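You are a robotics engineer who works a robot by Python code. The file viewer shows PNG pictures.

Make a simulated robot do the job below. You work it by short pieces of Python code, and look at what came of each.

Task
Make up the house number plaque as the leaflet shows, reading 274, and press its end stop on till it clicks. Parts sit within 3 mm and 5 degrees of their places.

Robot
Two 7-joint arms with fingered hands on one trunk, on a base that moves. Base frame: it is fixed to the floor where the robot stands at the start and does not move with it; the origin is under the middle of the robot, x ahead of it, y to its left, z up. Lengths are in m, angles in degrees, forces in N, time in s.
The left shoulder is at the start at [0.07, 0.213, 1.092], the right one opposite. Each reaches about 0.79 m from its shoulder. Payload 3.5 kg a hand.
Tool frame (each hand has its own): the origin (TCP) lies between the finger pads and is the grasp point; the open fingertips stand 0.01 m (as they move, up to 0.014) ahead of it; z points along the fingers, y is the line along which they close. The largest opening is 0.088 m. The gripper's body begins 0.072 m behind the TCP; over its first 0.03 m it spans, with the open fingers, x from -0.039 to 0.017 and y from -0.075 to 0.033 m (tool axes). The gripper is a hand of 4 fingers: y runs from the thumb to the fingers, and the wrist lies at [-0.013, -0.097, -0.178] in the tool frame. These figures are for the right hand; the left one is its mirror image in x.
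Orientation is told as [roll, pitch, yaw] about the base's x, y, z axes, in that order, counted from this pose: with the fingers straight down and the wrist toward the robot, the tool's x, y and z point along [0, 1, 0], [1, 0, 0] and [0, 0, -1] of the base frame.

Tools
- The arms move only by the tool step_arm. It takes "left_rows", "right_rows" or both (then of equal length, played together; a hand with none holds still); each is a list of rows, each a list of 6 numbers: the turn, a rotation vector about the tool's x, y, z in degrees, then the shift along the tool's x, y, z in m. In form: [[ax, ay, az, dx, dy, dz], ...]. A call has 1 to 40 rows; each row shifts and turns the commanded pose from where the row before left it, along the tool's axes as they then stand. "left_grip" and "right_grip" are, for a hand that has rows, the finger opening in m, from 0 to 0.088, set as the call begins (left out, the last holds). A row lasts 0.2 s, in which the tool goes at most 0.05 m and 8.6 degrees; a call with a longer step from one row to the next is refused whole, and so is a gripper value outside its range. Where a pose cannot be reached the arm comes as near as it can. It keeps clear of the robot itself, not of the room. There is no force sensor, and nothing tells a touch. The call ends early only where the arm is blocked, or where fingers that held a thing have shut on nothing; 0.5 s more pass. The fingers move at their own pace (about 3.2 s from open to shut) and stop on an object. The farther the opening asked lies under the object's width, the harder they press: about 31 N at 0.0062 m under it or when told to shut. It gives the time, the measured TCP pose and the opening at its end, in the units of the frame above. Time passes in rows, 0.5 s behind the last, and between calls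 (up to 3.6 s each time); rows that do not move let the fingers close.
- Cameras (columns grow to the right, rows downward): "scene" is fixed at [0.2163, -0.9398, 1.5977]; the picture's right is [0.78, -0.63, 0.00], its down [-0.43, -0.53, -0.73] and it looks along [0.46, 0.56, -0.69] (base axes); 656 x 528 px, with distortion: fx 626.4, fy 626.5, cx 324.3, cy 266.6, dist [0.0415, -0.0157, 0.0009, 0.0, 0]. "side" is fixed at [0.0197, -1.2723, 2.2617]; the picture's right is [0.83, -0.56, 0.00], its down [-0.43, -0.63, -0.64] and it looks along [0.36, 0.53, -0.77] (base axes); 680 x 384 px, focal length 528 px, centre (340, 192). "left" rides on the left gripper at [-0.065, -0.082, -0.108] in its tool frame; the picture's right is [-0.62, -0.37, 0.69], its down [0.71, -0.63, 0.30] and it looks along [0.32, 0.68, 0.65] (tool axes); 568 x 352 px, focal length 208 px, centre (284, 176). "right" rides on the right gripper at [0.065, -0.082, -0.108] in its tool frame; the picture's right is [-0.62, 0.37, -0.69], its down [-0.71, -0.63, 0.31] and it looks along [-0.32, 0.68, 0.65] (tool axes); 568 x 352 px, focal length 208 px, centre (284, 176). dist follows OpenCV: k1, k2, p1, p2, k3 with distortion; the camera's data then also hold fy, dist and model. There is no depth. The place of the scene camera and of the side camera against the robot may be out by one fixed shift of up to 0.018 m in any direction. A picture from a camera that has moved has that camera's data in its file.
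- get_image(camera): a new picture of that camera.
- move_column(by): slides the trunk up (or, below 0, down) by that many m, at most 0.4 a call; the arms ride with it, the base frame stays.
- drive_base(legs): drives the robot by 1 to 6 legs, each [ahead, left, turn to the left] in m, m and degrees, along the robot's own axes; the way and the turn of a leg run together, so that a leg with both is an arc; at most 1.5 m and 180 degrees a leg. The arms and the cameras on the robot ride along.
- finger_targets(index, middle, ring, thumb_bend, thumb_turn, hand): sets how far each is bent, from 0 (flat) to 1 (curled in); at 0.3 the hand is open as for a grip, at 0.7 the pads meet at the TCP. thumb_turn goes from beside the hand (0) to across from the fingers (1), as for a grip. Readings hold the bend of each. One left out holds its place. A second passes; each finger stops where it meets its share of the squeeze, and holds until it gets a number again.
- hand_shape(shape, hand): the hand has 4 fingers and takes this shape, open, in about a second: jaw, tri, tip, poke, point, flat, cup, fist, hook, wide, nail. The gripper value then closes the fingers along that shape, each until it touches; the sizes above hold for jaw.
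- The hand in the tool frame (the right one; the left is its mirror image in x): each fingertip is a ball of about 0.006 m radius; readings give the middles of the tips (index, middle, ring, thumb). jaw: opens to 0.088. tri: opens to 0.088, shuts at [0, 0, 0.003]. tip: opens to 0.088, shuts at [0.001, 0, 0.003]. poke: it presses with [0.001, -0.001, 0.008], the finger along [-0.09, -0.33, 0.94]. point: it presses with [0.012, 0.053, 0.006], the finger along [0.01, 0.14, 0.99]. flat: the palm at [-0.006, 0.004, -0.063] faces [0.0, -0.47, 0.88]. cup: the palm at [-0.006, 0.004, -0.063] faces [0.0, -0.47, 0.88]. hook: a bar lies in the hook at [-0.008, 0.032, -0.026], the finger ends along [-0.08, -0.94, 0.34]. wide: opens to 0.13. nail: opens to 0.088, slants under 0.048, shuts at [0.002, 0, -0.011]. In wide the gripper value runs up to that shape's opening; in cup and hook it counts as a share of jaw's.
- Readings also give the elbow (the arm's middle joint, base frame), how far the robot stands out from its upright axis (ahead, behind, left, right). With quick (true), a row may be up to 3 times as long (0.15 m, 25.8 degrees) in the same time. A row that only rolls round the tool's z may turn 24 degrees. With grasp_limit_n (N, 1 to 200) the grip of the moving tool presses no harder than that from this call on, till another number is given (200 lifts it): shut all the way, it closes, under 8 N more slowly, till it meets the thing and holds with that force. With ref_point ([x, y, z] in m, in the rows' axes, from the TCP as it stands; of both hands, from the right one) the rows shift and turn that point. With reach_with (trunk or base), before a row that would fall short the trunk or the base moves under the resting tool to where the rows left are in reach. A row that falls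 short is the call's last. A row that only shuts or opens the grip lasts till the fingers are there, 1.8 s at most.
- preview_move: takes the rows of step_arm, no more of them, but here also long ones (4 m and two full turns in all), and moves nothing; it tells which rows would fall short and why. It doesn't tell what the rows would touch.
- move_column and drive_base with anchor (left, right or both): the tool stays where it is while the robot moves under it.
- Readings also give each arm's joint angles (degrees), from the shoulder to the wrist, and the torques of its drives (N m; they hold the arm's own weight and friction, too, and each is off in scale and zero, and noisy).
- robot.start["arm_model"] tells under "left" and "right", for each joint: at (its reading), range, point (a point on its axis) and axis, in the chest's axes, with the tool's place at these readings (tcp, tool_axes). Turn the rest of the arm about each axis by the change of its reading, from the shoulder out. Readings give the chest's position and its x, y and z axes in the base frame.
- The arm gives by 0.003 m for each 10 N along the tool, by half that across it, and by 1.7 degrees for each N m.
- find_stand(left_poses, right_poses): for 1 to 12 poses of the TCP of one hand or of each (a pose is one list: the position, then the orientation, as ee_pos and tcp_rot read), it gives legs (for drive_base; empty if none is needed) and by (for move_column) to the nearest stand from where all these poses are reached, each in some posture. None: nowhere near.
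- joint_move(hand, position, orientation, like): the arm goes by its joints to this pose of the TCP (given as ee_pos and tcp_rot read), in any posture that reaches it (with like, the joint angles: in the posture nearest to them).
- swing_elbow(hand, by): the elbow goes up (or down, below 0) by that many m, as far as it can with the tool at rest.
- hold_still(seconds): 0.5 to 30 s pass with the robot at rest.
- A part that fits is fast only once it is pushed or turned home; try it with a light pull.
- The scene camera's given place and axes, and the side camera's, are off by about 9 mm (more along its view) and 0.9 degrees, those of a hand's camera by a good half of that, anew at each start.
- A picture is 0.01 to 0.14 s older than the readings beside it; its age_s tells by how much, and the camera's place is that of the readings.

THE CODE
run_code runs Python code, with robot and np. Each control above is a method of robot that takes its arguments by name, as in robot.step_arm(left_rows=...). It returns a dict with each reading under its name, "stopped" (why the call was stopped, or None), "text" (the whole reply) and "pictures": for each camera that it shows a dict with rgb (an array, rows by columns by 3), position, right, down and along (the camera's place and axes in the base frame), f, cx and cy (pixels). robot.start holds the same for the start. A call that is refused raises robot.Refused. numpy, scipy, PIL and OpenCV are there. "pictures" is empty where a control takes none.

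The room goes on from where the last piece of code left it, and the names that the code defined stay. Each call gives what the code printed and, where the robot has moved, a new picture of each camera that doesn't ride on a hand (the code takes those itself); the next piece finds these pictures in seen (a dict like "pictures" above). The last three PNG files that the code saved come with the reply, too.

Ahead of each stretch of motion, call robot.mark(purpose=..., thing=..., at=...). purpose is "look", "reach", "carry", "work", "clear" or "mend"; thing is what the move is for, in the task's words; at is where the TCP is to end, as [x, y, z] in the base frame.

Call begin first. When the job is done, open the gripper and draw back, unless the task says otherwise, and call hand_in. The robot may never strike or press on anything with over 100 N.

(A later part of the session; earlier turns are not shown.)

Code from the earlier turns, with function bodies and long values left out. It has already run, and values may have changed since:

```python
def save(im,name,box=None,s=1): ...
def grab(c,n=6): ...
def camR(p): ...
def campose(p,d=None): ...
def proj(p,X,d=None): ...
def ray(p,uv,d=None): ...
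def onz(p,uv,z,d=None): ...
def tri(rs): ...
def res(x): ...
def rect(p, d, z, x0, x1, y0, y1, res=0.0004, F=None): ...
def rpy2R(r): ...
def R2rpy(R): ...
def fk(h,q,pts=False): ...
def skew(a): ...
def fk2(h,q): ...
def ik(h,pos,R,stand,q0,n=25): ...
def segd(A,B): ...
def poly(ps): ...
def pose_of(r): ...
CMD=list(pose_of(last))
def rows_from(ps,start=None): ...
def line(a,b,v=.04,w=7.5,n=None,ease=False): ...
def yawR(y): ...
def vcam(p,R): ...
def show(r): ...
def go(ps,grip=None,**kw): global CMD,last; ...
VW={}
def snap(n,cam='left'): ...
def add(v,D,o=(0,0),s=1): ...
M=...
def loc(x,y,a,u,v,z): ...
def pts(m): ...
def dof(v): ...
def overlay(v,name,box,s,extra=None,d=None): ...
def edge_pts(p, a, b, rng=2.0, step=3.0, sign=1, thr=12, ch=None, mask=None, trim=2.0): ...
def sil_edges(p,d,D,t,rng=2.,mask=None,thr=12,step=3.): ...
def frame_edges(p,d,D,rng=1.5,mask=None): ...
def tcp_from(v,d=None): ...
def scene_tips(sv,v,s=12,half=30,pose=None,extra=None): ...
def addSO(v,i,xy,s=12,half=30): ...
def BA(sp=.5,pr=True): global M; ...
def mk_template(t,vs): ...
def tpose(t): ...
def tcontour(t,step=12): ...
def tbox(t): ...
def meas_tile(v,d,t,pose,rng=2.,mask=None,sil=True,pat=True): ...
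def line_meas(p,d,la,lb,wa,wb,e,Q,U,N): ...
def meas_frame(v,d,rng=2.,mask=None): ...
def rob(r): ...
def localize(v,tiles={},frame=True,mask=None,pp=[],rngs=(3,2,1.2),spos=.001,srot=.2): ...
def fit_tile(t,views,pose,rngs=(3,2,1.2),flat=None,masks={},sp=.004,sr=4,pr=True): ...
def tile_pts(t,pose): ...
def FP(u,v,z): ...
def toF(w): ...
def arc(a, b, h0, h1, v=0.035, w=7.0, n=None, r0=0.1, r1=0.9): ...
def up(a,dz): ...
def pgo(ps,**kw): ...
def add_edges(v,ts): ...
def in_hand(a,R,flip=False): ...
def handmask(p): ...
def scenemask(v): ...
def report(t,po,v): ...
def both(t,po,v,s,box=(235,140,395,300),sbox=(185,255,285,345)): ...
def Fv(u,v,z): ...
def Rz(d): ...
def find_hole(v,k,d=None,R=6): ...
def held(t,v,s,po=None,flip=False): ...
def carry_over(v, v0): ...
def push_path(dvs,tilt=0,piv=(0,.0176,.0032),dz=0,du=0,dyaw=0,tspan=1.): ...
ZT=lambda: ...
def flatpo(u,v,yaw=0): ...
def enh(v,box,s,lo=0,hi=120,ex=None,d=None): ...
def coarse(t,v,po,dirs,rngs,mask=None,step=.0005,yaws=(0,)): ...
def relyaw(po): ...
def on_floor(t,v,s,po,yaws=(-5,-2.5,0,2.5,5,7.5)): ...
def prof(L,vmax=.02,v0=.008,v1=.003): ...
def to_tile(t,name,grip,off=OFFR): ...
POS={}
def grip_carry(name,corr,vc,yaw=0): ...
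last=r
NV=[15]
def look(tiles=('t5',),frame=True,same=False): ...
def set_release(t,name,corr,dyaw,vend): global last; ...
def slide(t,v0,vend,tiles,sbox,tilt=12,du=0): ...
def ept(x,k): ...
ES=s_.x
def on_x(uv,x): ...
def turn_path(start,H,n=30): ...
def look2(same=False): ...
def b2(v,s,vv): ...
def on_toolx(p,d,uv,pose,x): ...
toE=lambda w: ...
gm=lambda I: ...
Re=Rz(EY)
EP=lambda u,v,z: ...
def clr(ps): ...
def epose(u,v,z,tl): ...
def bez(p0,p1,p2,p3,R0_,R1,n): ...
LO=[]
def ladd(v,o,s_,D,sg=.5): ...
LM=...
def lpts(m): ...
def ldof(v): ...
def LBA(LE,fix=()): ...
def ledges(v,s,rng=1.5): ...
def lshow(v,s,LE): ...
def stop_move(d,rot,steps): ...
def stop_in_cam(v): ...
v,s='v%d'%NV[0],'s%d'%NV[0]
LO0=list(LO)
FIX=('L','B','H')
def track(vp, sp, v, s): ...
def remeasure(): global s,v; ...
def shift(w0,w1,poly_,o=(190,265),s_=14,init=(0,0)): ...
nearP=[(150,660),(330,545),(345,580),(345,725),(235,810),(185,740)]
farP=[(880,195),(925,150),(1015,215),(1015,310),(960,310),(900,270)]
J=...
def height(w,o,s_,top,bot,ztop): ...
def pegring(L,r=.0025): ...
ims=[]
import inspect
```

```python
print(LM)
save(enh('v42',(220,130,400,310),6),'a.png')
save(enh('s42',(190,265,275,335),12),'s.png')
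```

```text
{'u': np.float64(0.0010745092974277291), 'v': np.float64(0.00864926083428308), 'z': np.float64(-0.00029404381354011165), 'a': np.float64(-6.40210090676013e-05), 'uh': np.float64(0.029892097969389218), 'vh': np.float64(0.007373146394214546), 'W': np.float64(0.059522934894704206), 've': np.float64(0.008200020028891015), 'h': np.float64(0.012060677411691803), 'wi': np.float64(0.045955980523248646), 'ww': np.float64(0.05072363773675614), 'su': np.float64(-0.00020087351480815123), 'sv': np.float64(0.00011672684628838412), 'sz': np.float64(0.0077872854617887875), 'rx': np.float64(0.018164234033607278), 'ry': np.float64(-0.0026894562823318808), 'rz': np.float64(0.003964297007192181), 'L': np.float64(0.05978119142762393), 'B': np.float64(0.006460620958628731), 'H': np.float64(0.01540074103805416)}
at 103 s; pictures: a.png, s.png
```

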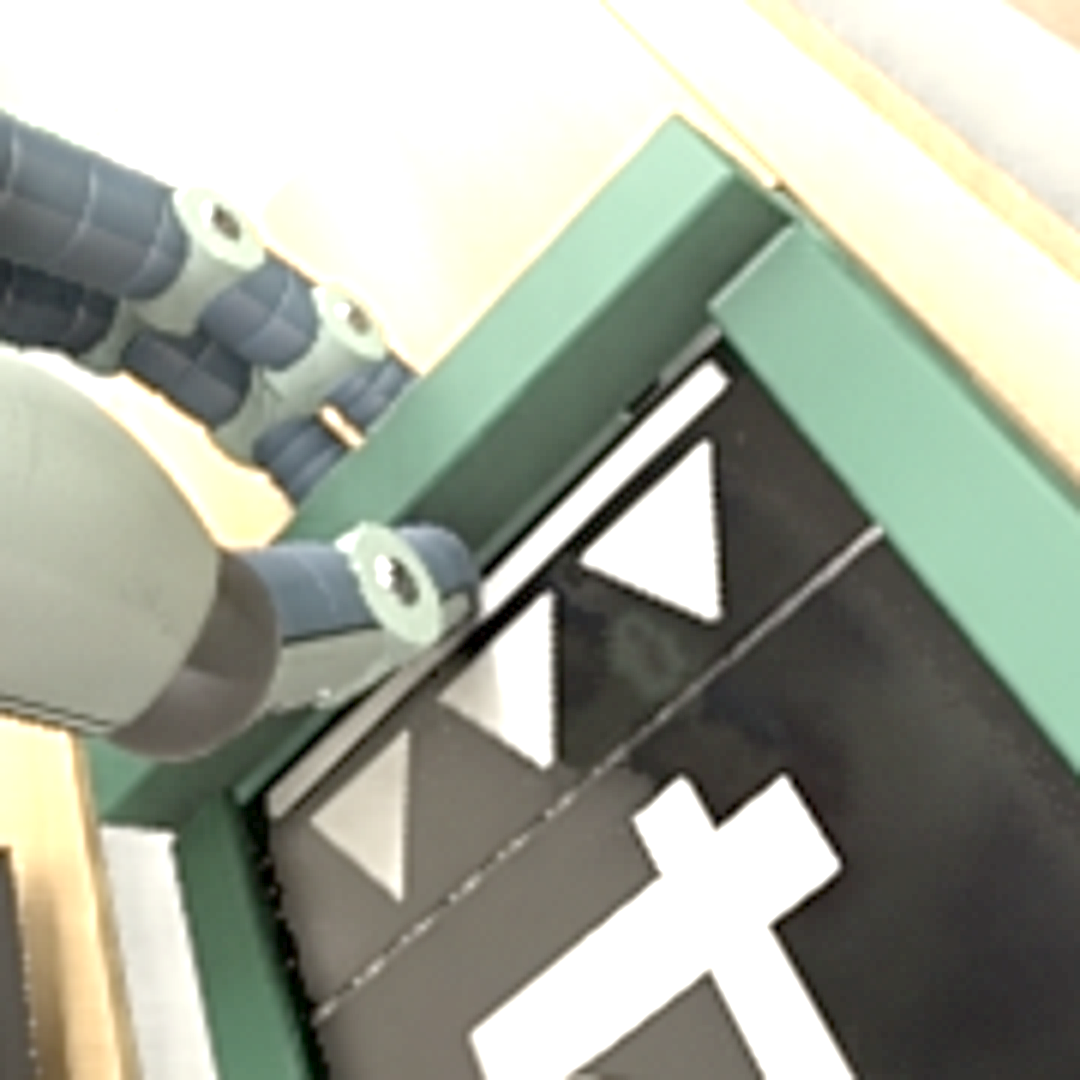

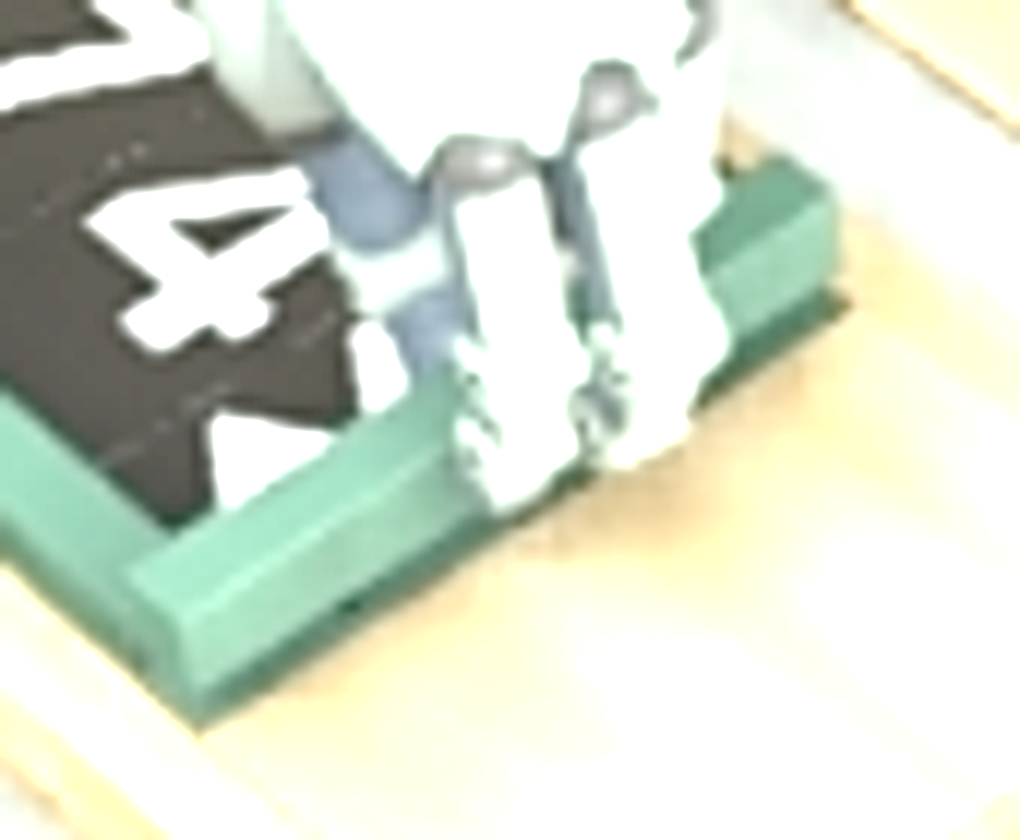

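```python
robot.mark(purpose='carry',thing='end stop',at=CMD[0].tolist())
go([(CMD[0].copy(),CMD[1].copy())],grip=0.016)
vp,sp=v,s
snap('v43'); VW['s43']=grab('scene',10)
save(enh('v43',(220,130,400,310),6,0,170),'a.png')
save(enh('s43',(190,265,275,335),12,0,170),'s.png')
print(shift('s42','s43',nearP),shift('s42','s43',farP))
```

```text
t 103.5 stopped None pos [0.5521, -0.244, 0.818] rot [-0.2, -4.2, -83.9] open 0.0139 | cmd [ 0.5514 -0.2458  0.8179] [ -0.    -4.2  -83.85]
  tips [[-0.0066, 0.0127, 0.0045], [0.0075, 0.0127, 0.0041], [0.022, -0.0035, -0.0549], [0.001, -0.0158, 0.0035]] bend [0.63, 0.64, 1.0, 0.63, 1.0]
  q [139.3, 33.9, -10.9, 135.7, -24.3, 5.2, -90.7] tau [9.78, -4.46, 2.13, 0.0, -1.01, -0.11, 0.09] chest [0.1418, -0.249, 1.0927]
cam in cmd [-0.0636 -0.0844 -0.1089] in read [-0.0649 -0.0826 -0.1084] rot vs cmd [ 0.02 -0.01 -0.03]
[-0.2856  0.2473] [0.5904 2.4682]
at 104 s; pictures: scene, side, a.png, s.png
```

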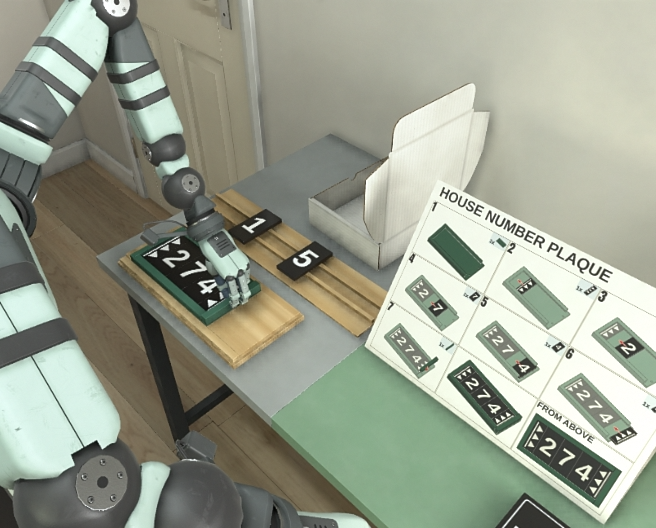

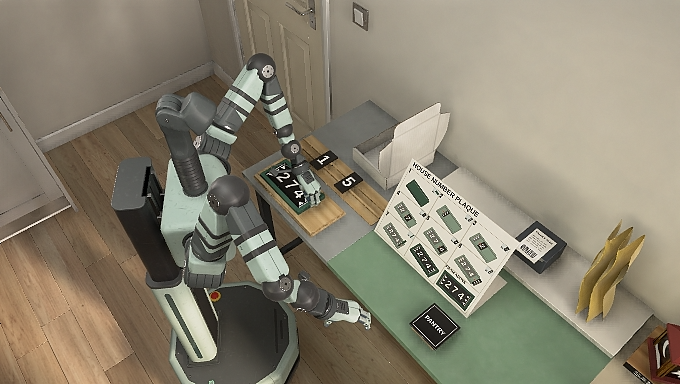

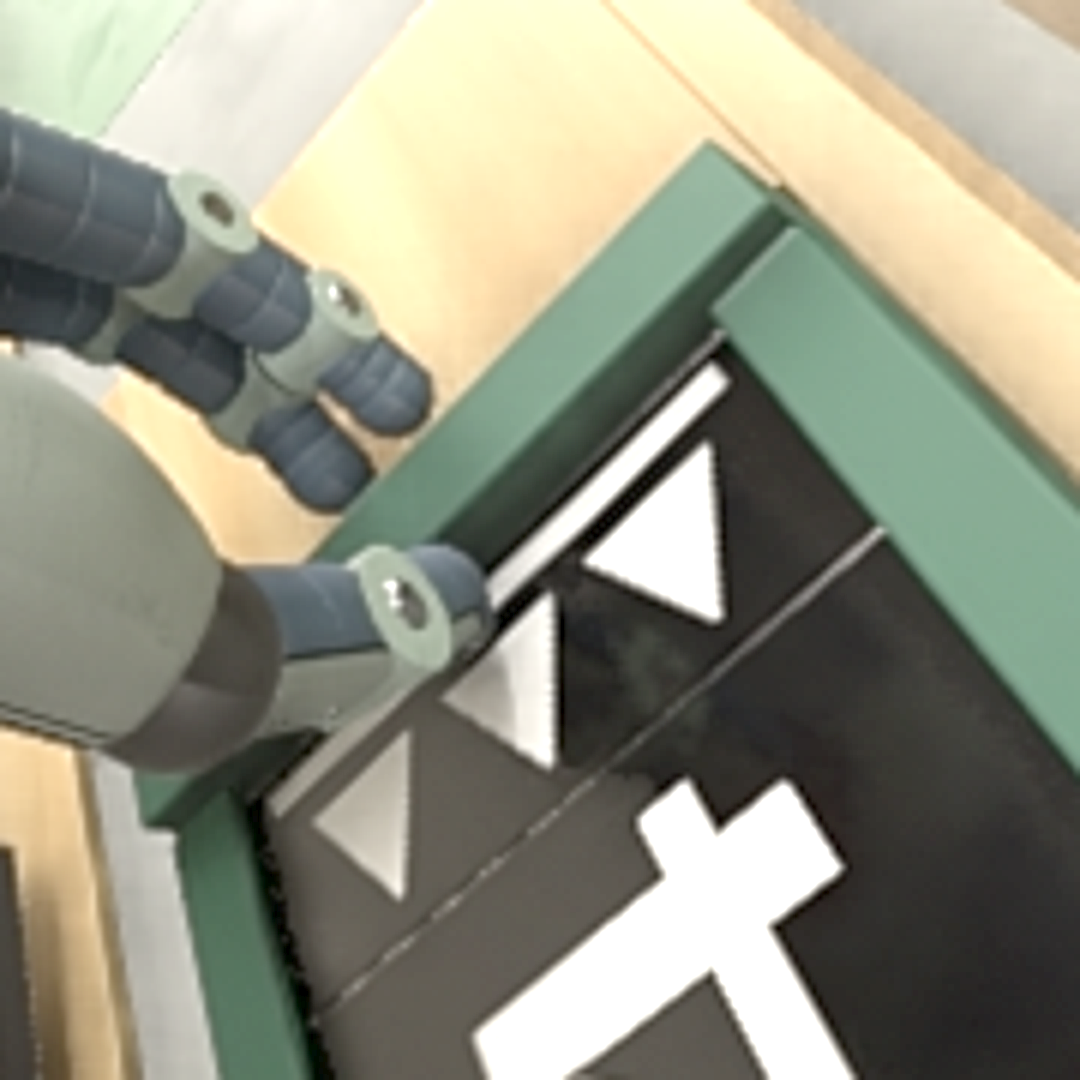

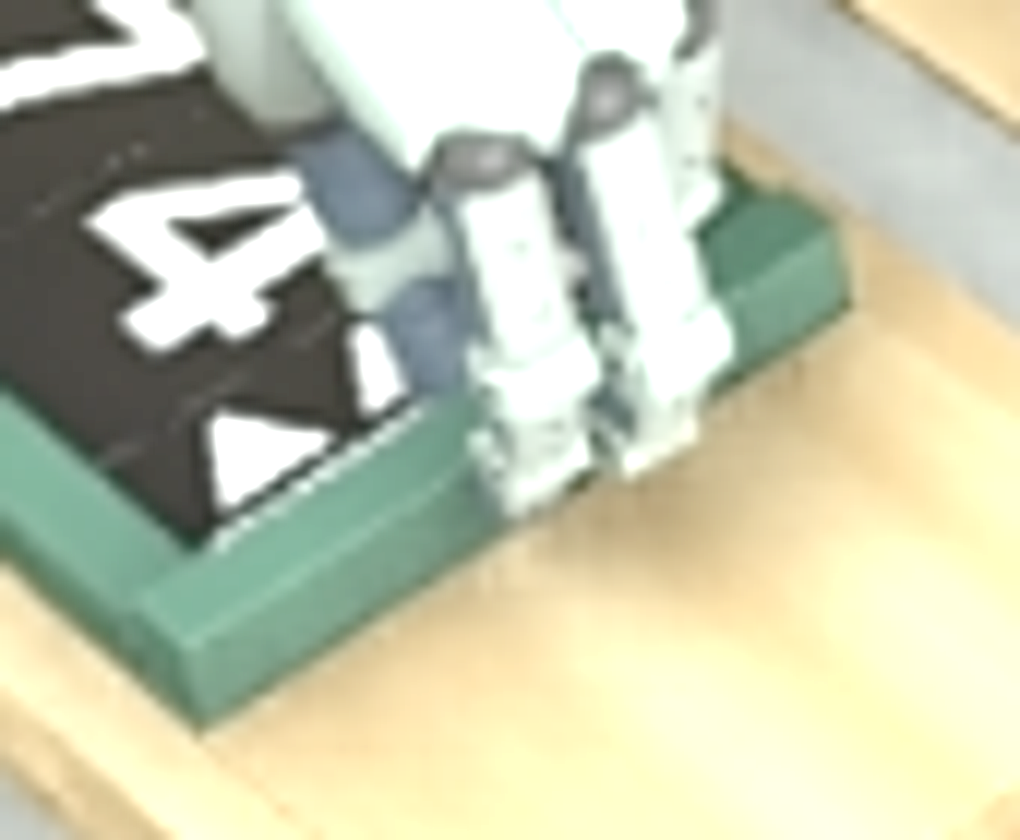

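```python
for P_ in (nearP,farP):
    d=shift('s42','s43',P_,init=(0.5,2.5)); print(d, np.linalg.solve(np.array(J)[:,1:],d))
print(FIX); print(LO0[:3], len(LO0)); print(LO[len(LO0):])
```

```text
[0.7641 1.894 ] [-1.4326 -3.6158]
[0.5904 2.4682] [-0.5639 -5.6439]
('L', 'B', 'H')
[('v6', 'hN', array([338.125, 206.   ]), 0.35), ('v6', 'fN', array([361.625, 170.   ]), 0.7), ('v6', 'rNi', array([352.875, 192.875]), 0.7)] 41
[('v42', 'fN', array([349.7857, 160.6964]), 0.7), ('v42', 'rNi', array([338.3214, 180.9107]), 0.7), ('v42', 'rNo', array([353.3214, 166.0714]), 0.7), ('v42', 'rFo', array([248.5357, 272.2321]), 0.7), ('v42', 'rFi', array([257.7857, 261.0357]), 0.7), ('v42', 'NR', array([332.3214, 148.1071]), 0.8), ('v42', 'NL', array([343.0179, 157.9107]), 0.8), ('v42', 'FL', array([237.5357, 266.9107]), 0.8), ('v42', 'FLb', array([250.5536, 268.5179]), 0.8), ('v42', 'FR', array([234.9643, 254.125 ]), 0.8), ('s42', 'NL', array([200.4417, 312.775 ]), 0.4), ('s42', 'NR', array([205.175, 316.45 ]), 0.4), ('s42', 'NRb', array([205.7917, 322.6   ]), 0.4), ('s42', 'FL', array([255.0417, 277.3667]), 0.4), ('s42', 'FR', array([259.9, 280.9]), 0.4), ('s42', 'FRb', array([260.175 , 286.9583]), 0.4)]
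at 104 s; pictures: none, as the robot has not moved
```

```python
NV[0]=43; v,s='v43','s43'
localize(v,{'t5':tpose('t5'),'t4':POS['t4'],'B2':POS['B2'],'t7':POS['t7']})
save(enh(v,(310,135,380,205),16,0,190),'a.png')
save(enh(v,(225,235,285,295),16,0,150),'b.png')
save(enh(s,(190,265,275,335),14,0,190),'s.png')
```

```text
v43 n 653 med err 0.28 d [-0.002   0.0016 -0.0013] [ 0.74  0.24 -0.3 ] tcp [ 0.5527 -0.243   0.8201] [ -0.6   -4.56 -84.2 ] minus cmd [0.0013 0.0028 0.0022]
at 104 s; pictures: a.png, b.png, s.png
```

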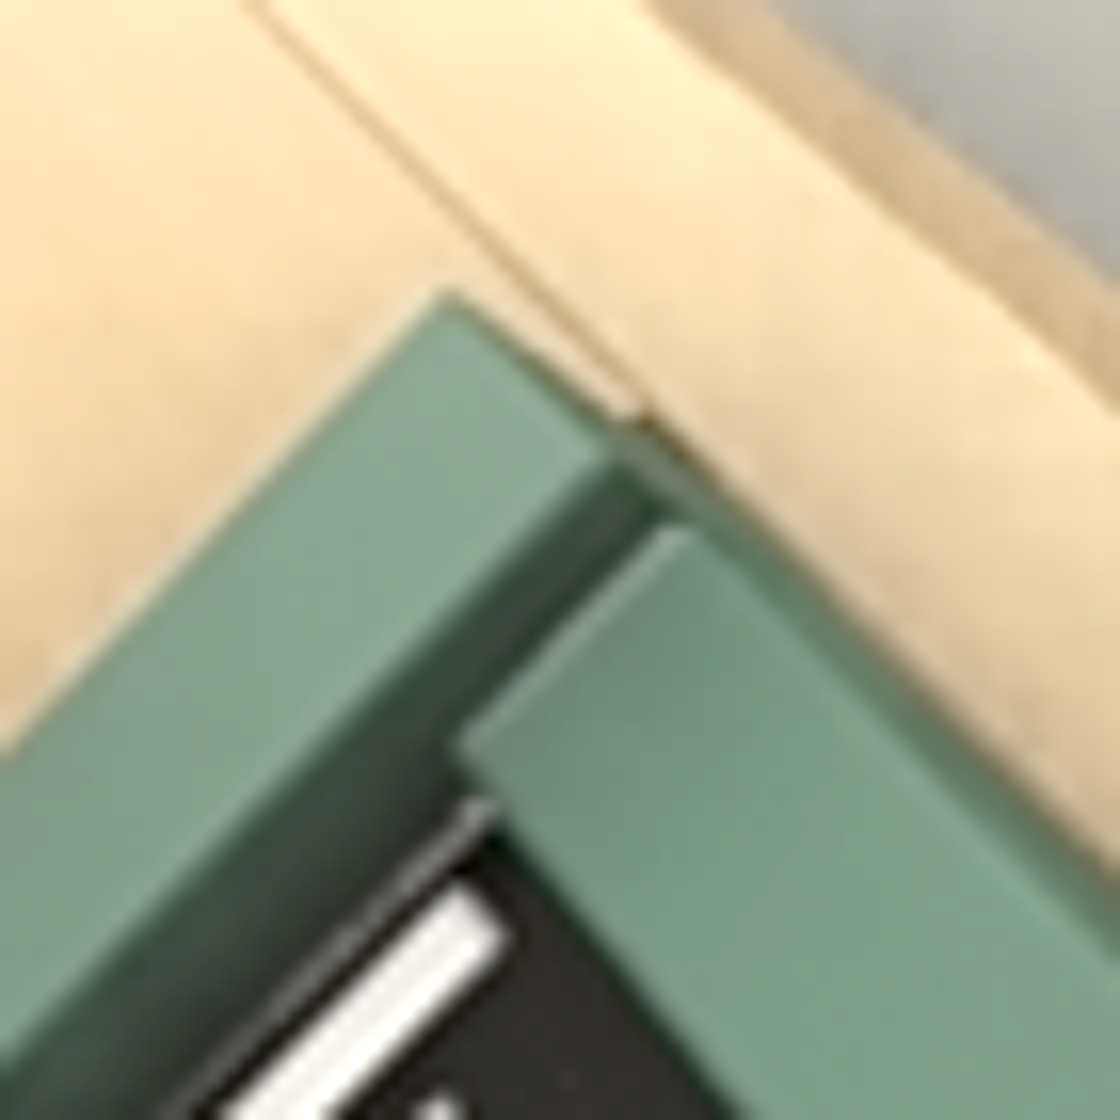

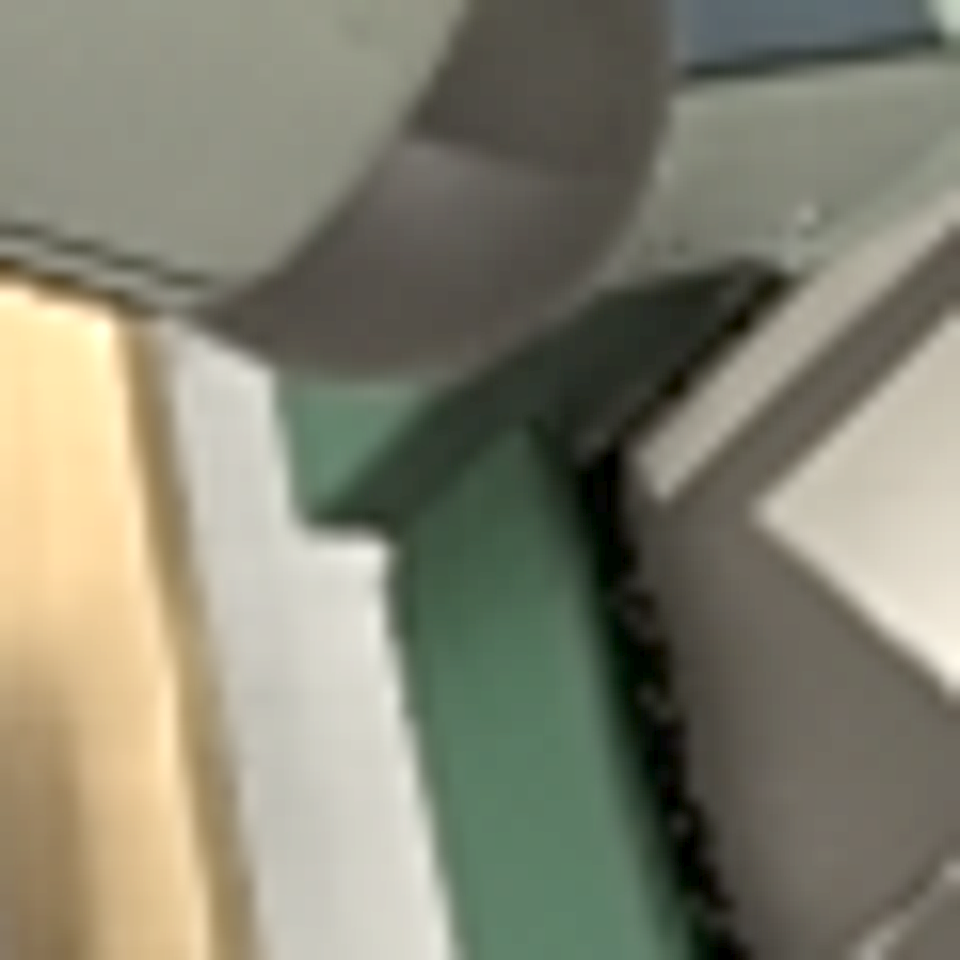

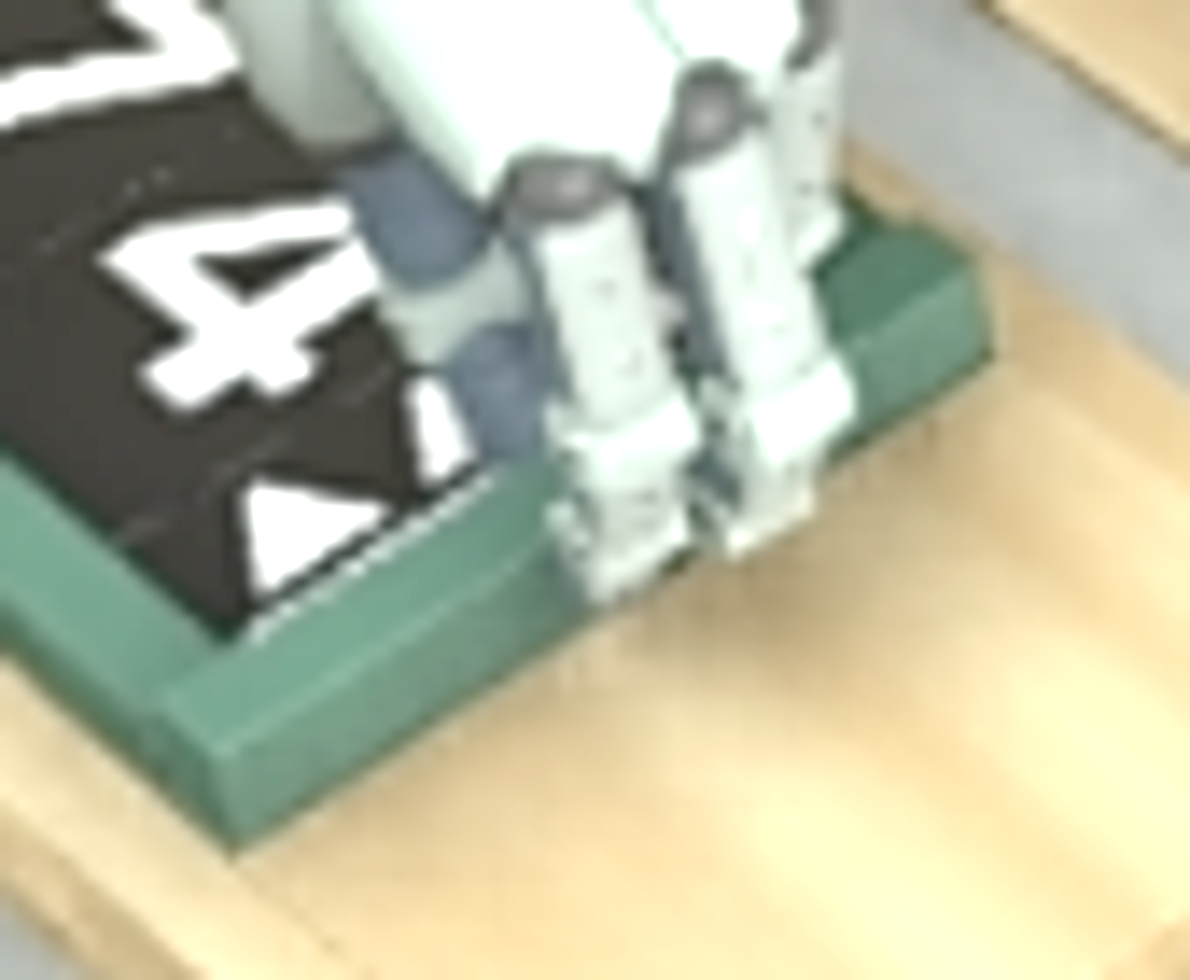

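```python
LO[:]=LO0
ladd(v,(310,135),16,{'fN':(636,420),'rNi':(455,738),'rNo':(693,510)},.7)
ladd(v,(310,135),16,{'NR':(447,290),'NL':(622,447)},.8)
ladd(v,(225,235),16,{'FL':(305,525)},.8)
ladd(v,(225,235),16,{'rFo':(383,600),'rFi':(527,422)},.7)
ladd(s,(190,265),14,{'NL':(157,706),'NR':(222,757),'FL':(918,213),'FR':(980,262)},.4)
LM['sz']=.002
LBA([],FIX)
for i in range(2): LE=[e for e in ledges(v,s) if e[1:3]!=('NLb','FLb') and not(e[0]==s and e[1] in('fN','NRb')) and e[2] not in('NLb','FLb')]; LBA(LE,FIX)
lshow(v,s,LE); a,R=tcp_from(v,ldof(v)); print('tcp - cmd',a-CMD[0], toF(a))
LM43=dict(LM)
```

```text
cost 25.0 u=1.11(0.85) v=8.53(0.89) z=-0.91(1.02) a=0.16(0.16) uh=29.97(0.13) vh=7.32(0.27) W=59.63(0.20) ve=8.19(0.20) h=12.02(0.24) wi=46.43(0.21) ww=50.91(0.45) su=0.43(0.34) sv=-0.73(1.01) sz=0.81(0.49) rx=-1.95(3.27) ry=-0.12(0.39) rz=-0.04(0.37)
pegs vs holes mm [ 0.4445 -0.9826 -7.2544] [ 0.4443 -1.0229 -7.1247]
cost 41.6 u=1.14(0.84) v=8.75(0.88) z=-0.41(0.97) a=0.10(0.14) uh=29.90(0.12) vh=7.37(0.27) W=59.46(0.17) ve=8.18(0.20) h=12.08(0.24) wi=46.08(0.16) ww=50.73(0.44) su=-0.18(0.20) sv=0.03(0.37) sz=1.29(0.31) rx=0.16(1.07) ry=0.09(0.21) rz=-0.23(0.21)
pegs vs holes mm [-0.1876  0.1729 -6.6679] [-0.1881 -0.0648 -6.7573]
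cost 52.0 u=1.11(0.84) v=8.71(0.88) z=-0.24(0.97) a=0.03(0.14) uh=29.89(0.12) vh=7.38(0.27) W=59.48(0.17) ve=8.19(0.20) h=12.09(0.24) wi=45.96(0.16) ww=50.70(0.44) su=-0.20(0.20) sv=0.41(0.37) sz=1.56(0.31) rx=0.52(1.06) ry=0.12(0.21) rz=-0.20(0.22)
pegs vs holes mm [-0.2185  0.5825 -6.3818] [-0.219   0.3737 -6.505 ]
tcp - cmd [0.0023 0.0028 0.0017] [0.0009 0.0071 0.0199]
at 104 s; pictures: a.png, s.png
```

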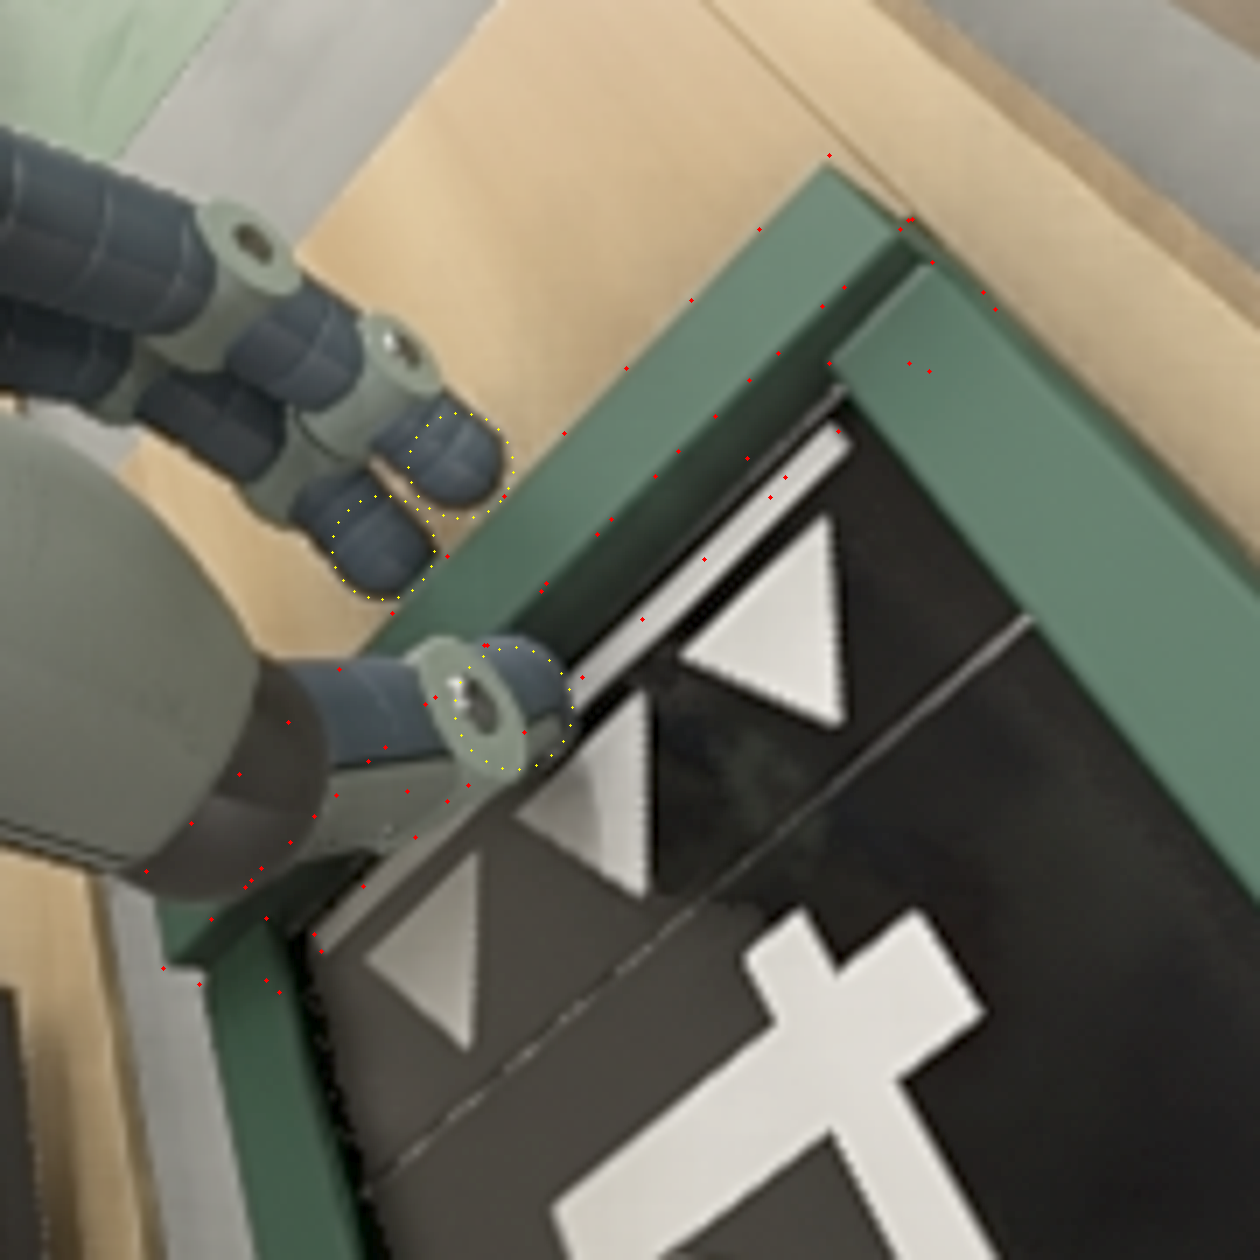

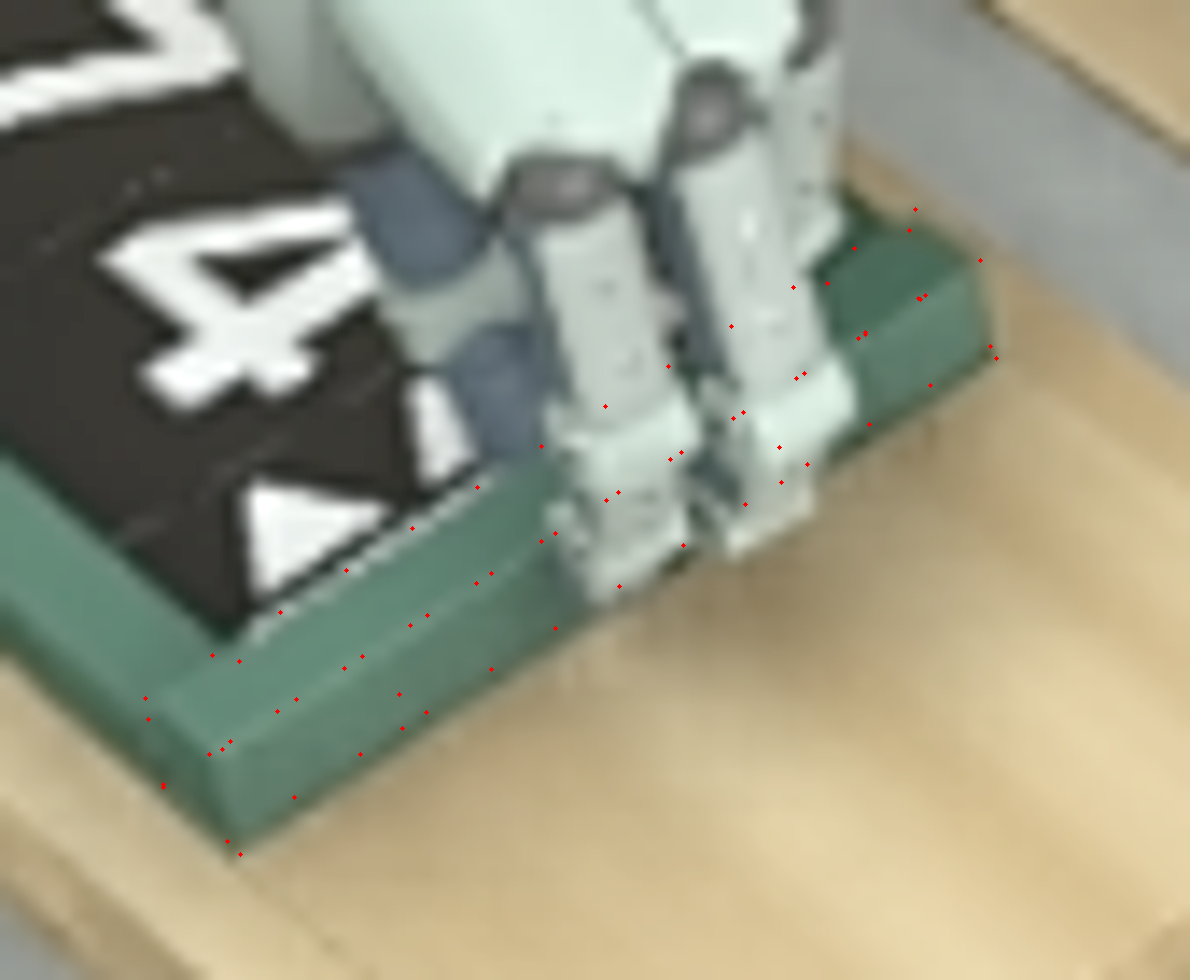

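```python
OFF=np.array([.0022,.0028,.0013])
Rp=CMD[1].copy()
tipP=np.array([-.001,-.001,.008])
ctr=FP(.001,.0088,.0168)
Ptouch=ctr-Rp@tipP-OFF
print(Ptouch, Ptouch-CMD[0])
Ph=Ptouch+[0,0,.012]
robot.mark(purpose='reach',thing='end stop',at=Ph.tolist())
p0=CMD[0].copy()
go([(p0+[0,0,.005],Rp),((p0+Ph)/2+[0,0,.003],Rp),(Ph,Rp)],grip=0.022,grasp_limit_n=200)
last=robot.hand_shape(shape='poke',hand='left'); show(last)
snap('v44'); VW['s44']=grab('scene',10); NV[0]=44
save(enh('v44',(220,130,400,310),6,0,190),'a.png')
save(enh('s44',(190,255,275,335),12,0,190),'s.png')
print(shift('s43','s44',nearP),shift('s43','s44',farP))
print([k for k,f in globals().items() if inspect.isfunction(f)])
```

```text
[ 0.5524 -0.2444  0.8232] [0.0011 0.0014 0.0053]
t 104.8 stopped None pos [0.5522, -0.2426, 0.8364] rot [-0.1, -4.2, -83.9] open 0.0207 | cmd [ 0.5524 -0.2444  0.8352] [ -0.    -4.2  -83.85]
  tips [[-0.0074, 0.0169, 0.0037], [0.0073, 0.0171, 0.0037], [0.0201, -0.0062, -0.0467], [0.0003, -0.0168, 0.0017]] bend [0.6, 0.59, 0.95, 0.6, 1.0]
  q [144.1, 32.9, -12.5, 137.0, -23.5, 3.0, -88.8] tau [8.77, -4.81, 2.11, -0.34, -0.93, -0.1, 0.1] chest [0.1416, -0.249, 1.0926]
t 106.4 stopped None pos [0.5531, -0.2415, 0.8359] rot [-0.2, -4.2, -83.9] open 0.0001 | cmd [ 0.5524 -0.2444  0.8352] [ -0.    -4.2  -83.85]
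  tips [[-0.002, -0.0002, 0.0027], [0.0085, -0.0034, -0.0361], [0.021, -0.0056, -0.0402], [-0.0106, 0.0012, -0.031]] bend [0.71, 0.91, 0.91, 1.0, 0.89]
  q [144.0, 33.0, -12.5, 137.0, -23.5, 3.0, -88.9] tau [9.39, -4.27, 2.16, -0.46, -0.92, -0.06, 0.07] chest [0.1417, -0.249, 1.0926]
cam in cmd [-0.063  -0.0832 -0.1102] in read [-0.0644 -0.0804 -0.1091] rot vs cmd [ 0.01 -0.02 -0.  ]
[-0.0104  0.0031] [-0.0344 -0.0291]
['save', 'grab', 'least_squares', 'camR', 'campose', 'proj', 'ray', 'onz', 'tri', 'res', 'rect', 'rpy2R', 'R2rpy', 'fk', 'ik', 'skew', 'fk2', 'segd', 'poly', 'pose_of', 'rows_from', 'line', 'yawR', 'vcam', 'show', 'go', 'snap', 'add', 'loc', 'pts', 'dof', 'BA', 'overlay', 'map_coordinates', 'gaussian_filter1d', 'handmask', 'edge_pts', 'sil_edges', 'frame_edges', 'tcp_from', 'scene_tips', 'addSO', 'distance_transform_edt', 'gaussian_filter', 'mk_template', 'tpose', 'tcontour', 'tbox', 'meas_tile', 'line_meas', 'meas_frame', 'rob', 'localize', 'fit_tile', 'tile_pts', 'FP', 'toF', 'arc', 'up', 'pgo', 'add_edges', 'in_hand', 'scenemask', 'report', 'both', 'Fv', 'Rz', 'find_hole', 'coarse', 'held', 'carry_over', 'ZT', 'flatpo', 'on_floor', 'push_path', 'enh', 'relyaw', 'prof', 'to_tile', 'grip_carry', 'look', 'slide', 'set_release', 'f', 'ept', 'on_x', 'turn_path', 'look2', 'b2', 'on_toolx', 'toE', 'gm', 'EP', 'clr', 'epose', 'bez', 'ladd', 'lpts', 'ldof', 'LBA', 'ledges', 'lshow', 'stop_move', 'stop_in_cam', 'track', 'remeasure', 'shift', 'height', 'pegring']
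at 106 s; pictures: scene, side, a.png, s.png
```

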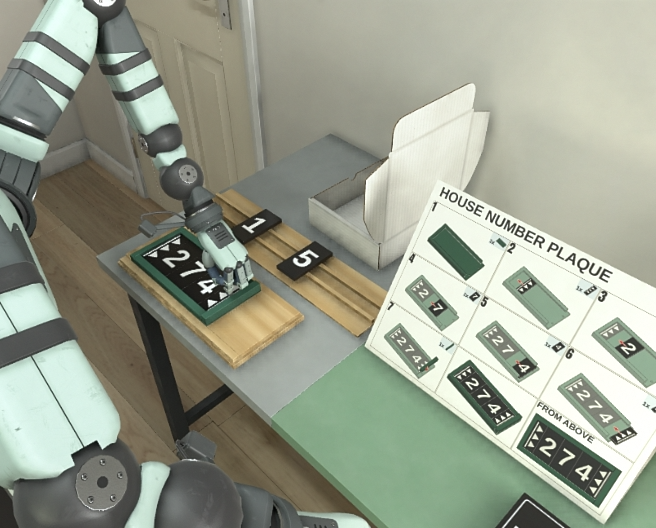

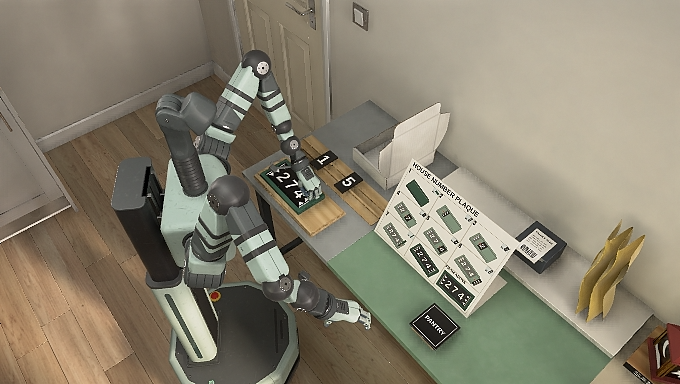

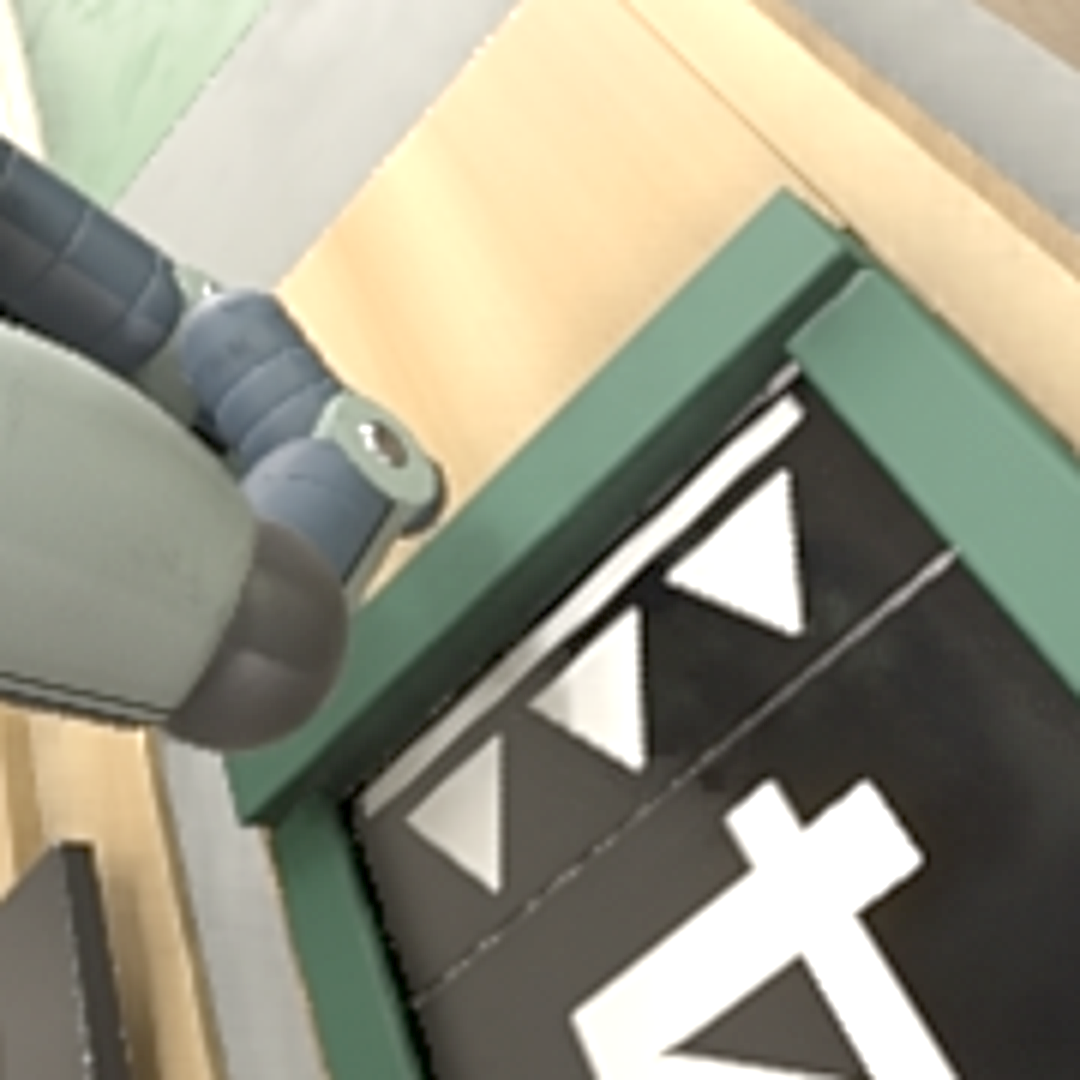

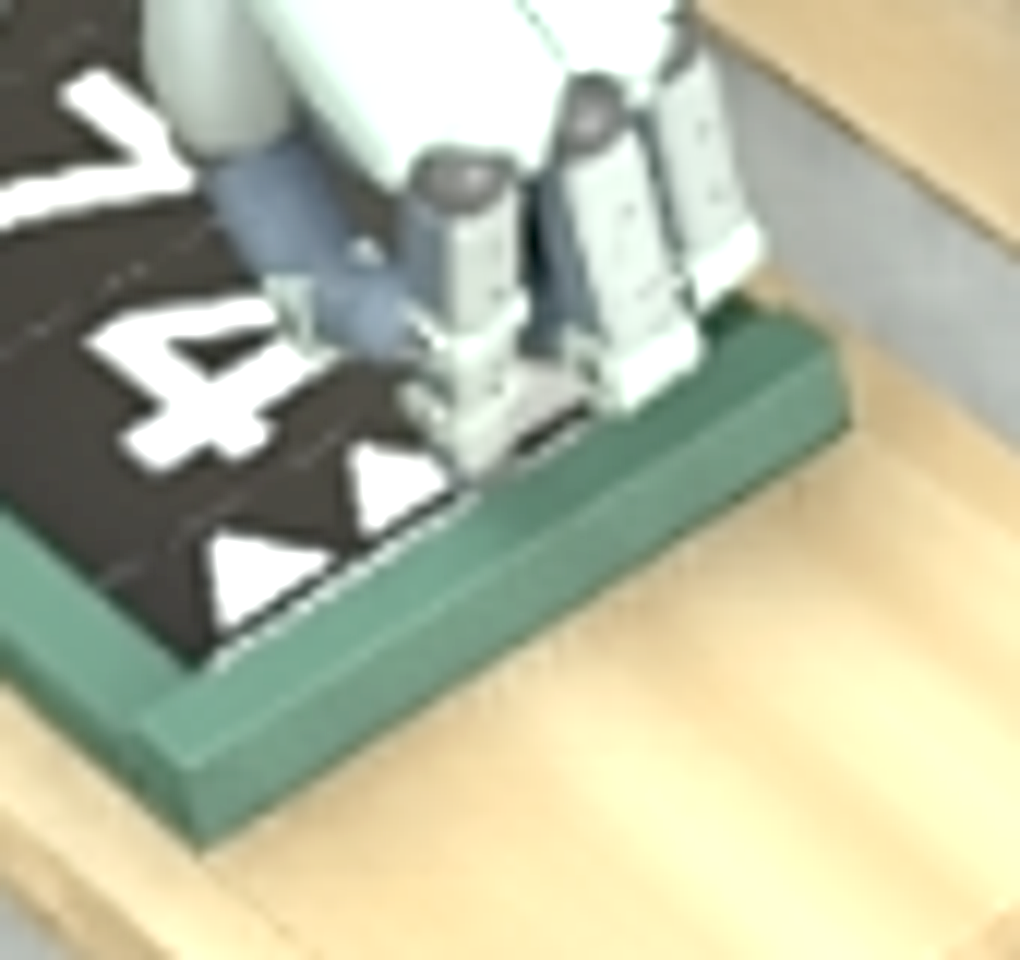

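```python
v,s='v44','s44'
localize(v,{'t5':tpose('t5'),'t4':POS['t4'],'B2':POS['B2'],'t7':POS['t7']})
a,R=tcp_from(v); print(toF(a+R@np.array(last['left_fingertips'][0])))
print(robot.start['arm_model']['left'])
```

```text
v44 n 738 med err 0.27 d [-0.0002  0.0017 -0.0016] [ 0.5   0.43 -0.17] tcp [ 0.5533 -0.2414  0.8372] [ -0.55  -4.25 -84.21] minus cmd [0.0008 0.003  0.002 ]
[-0.0014  0.0087  0.0349]
{'at': [162.03, 2.33, 24.36, 94.45, 24.66, -30.81, -0.54], 'range': [[-66.0, 170.0], [-23.0, 147.0], [-147.0, 147.0], [2.0, 144.0], [-84.0, 84.0], [-115.0, 115.0], [-172.0, 172.0]], 'point': [[0.0672, 0.1461, 0.0002], [0.0672, 0.2136, 0.0002], [0.0943, 0.2172, 0.0844], [0.1827, 0.2138, 0.2733], [0.381, 0.1223, 0.2258], [0.4481, 0.1226, 0.1988], [0.4814, 0.1225, 0.1551]], 'axis': [[0.0, -1.0, 0.0006], [-0.952, 0.0002, 0.3061], [-0.3058, -0.0413, -0.9512], [0.3813, 0.9101, -0.1621], [0.3726, 0.0092, 0.928], [0.0065, -1.0, 0.0073], [-0.6062, 0.0018, 0.7953]], 'slides': [False, False, False, False, False, False, False], 'tcp': [0.5459, 0.1096, 0.0215], 'tool_axes': [[0.001, 1.0, -0.0016], [1.0, -0.001, 0.0055], [0.0055, -0.0016, -1.0]]}
at 106 s; pictures: none, as the robot has not moved
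```

```python
TAU0=np.array(last['left_joint torques']); 
def force(r):
    t,R,ps,ax=fk2('left',np.array(r['left_joint angles'])); C=np.array(r['chest axes']).T
    Jm=np.array([C@np.cross(ax[i],t-ps[i]) for i in range(7)])
    dt=np.array(r['left_joint torques'])-TAU0; w=1/np.array([.8,.8,.3,.4,.1,.1,.1])
    F=np.linalg.lstsq(Jm*w[:,None],-dt*w,rcond=None)[0]; return F
Pt=Ptouch+Fv(.001,0,0)
robot.mark(purpose='work',thing='end stop',at=(Pt-[0,0,.002]).tolist())
go([(Pt+[0,0,z],Rp) for z in (.007,.003,.0005,-.0015,-.0035,-.0055,-.0075)])
print('F',force(last))
snap('v45'); VW['s45']=grab('scene',10); NV[0]=45
save(enh('v45',(220,130,400,310),6,0,190),'a.png')
save(enh('s45',(190,255,275,335),12,0,190),'s.png')
print(shift('s44','s45',nearP),shift('s44','s45',farP))
```

```text
t 108.3 stopped None pos [0.5548, -0.246, 0.8222] rot [0.0, -4.9, -84.0] open 0.0001 | cmd [ 0.5534 -0.2443  0.8157] [ -0.    -4.2  -83.85]
  tips [[-0.0013, -0.0032, 0.0002], [0.0079, -0.0025, -0.0401], [0.0207, -0.0054, -0.045], [-0.0048, -0.0034, -0.0345]] bend [0.72, 0.93, 0.95, 1.0, 1.0]
  q [139.7, 34.2, -11.1, 135.2, -24.7, 4.4, -90.7] tau [5.09, -4.87, -0.48, 0.13, 1.24, -0.06, -0.02] chest [0.1408, -0.2479, 1.092]
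F [ 0.8621 -0.8115 12.4213]
cam in cmd [-0.0641 -0.082  -0.1136] in read [-0.0655 -0.0829 -0.1083] rot vs cmd [-0.66  0.17  0.14]
[-0.0544  0.0556] [0.059  0.5159]
at 108 s; pictures: scene, side, a.png, s.png
```

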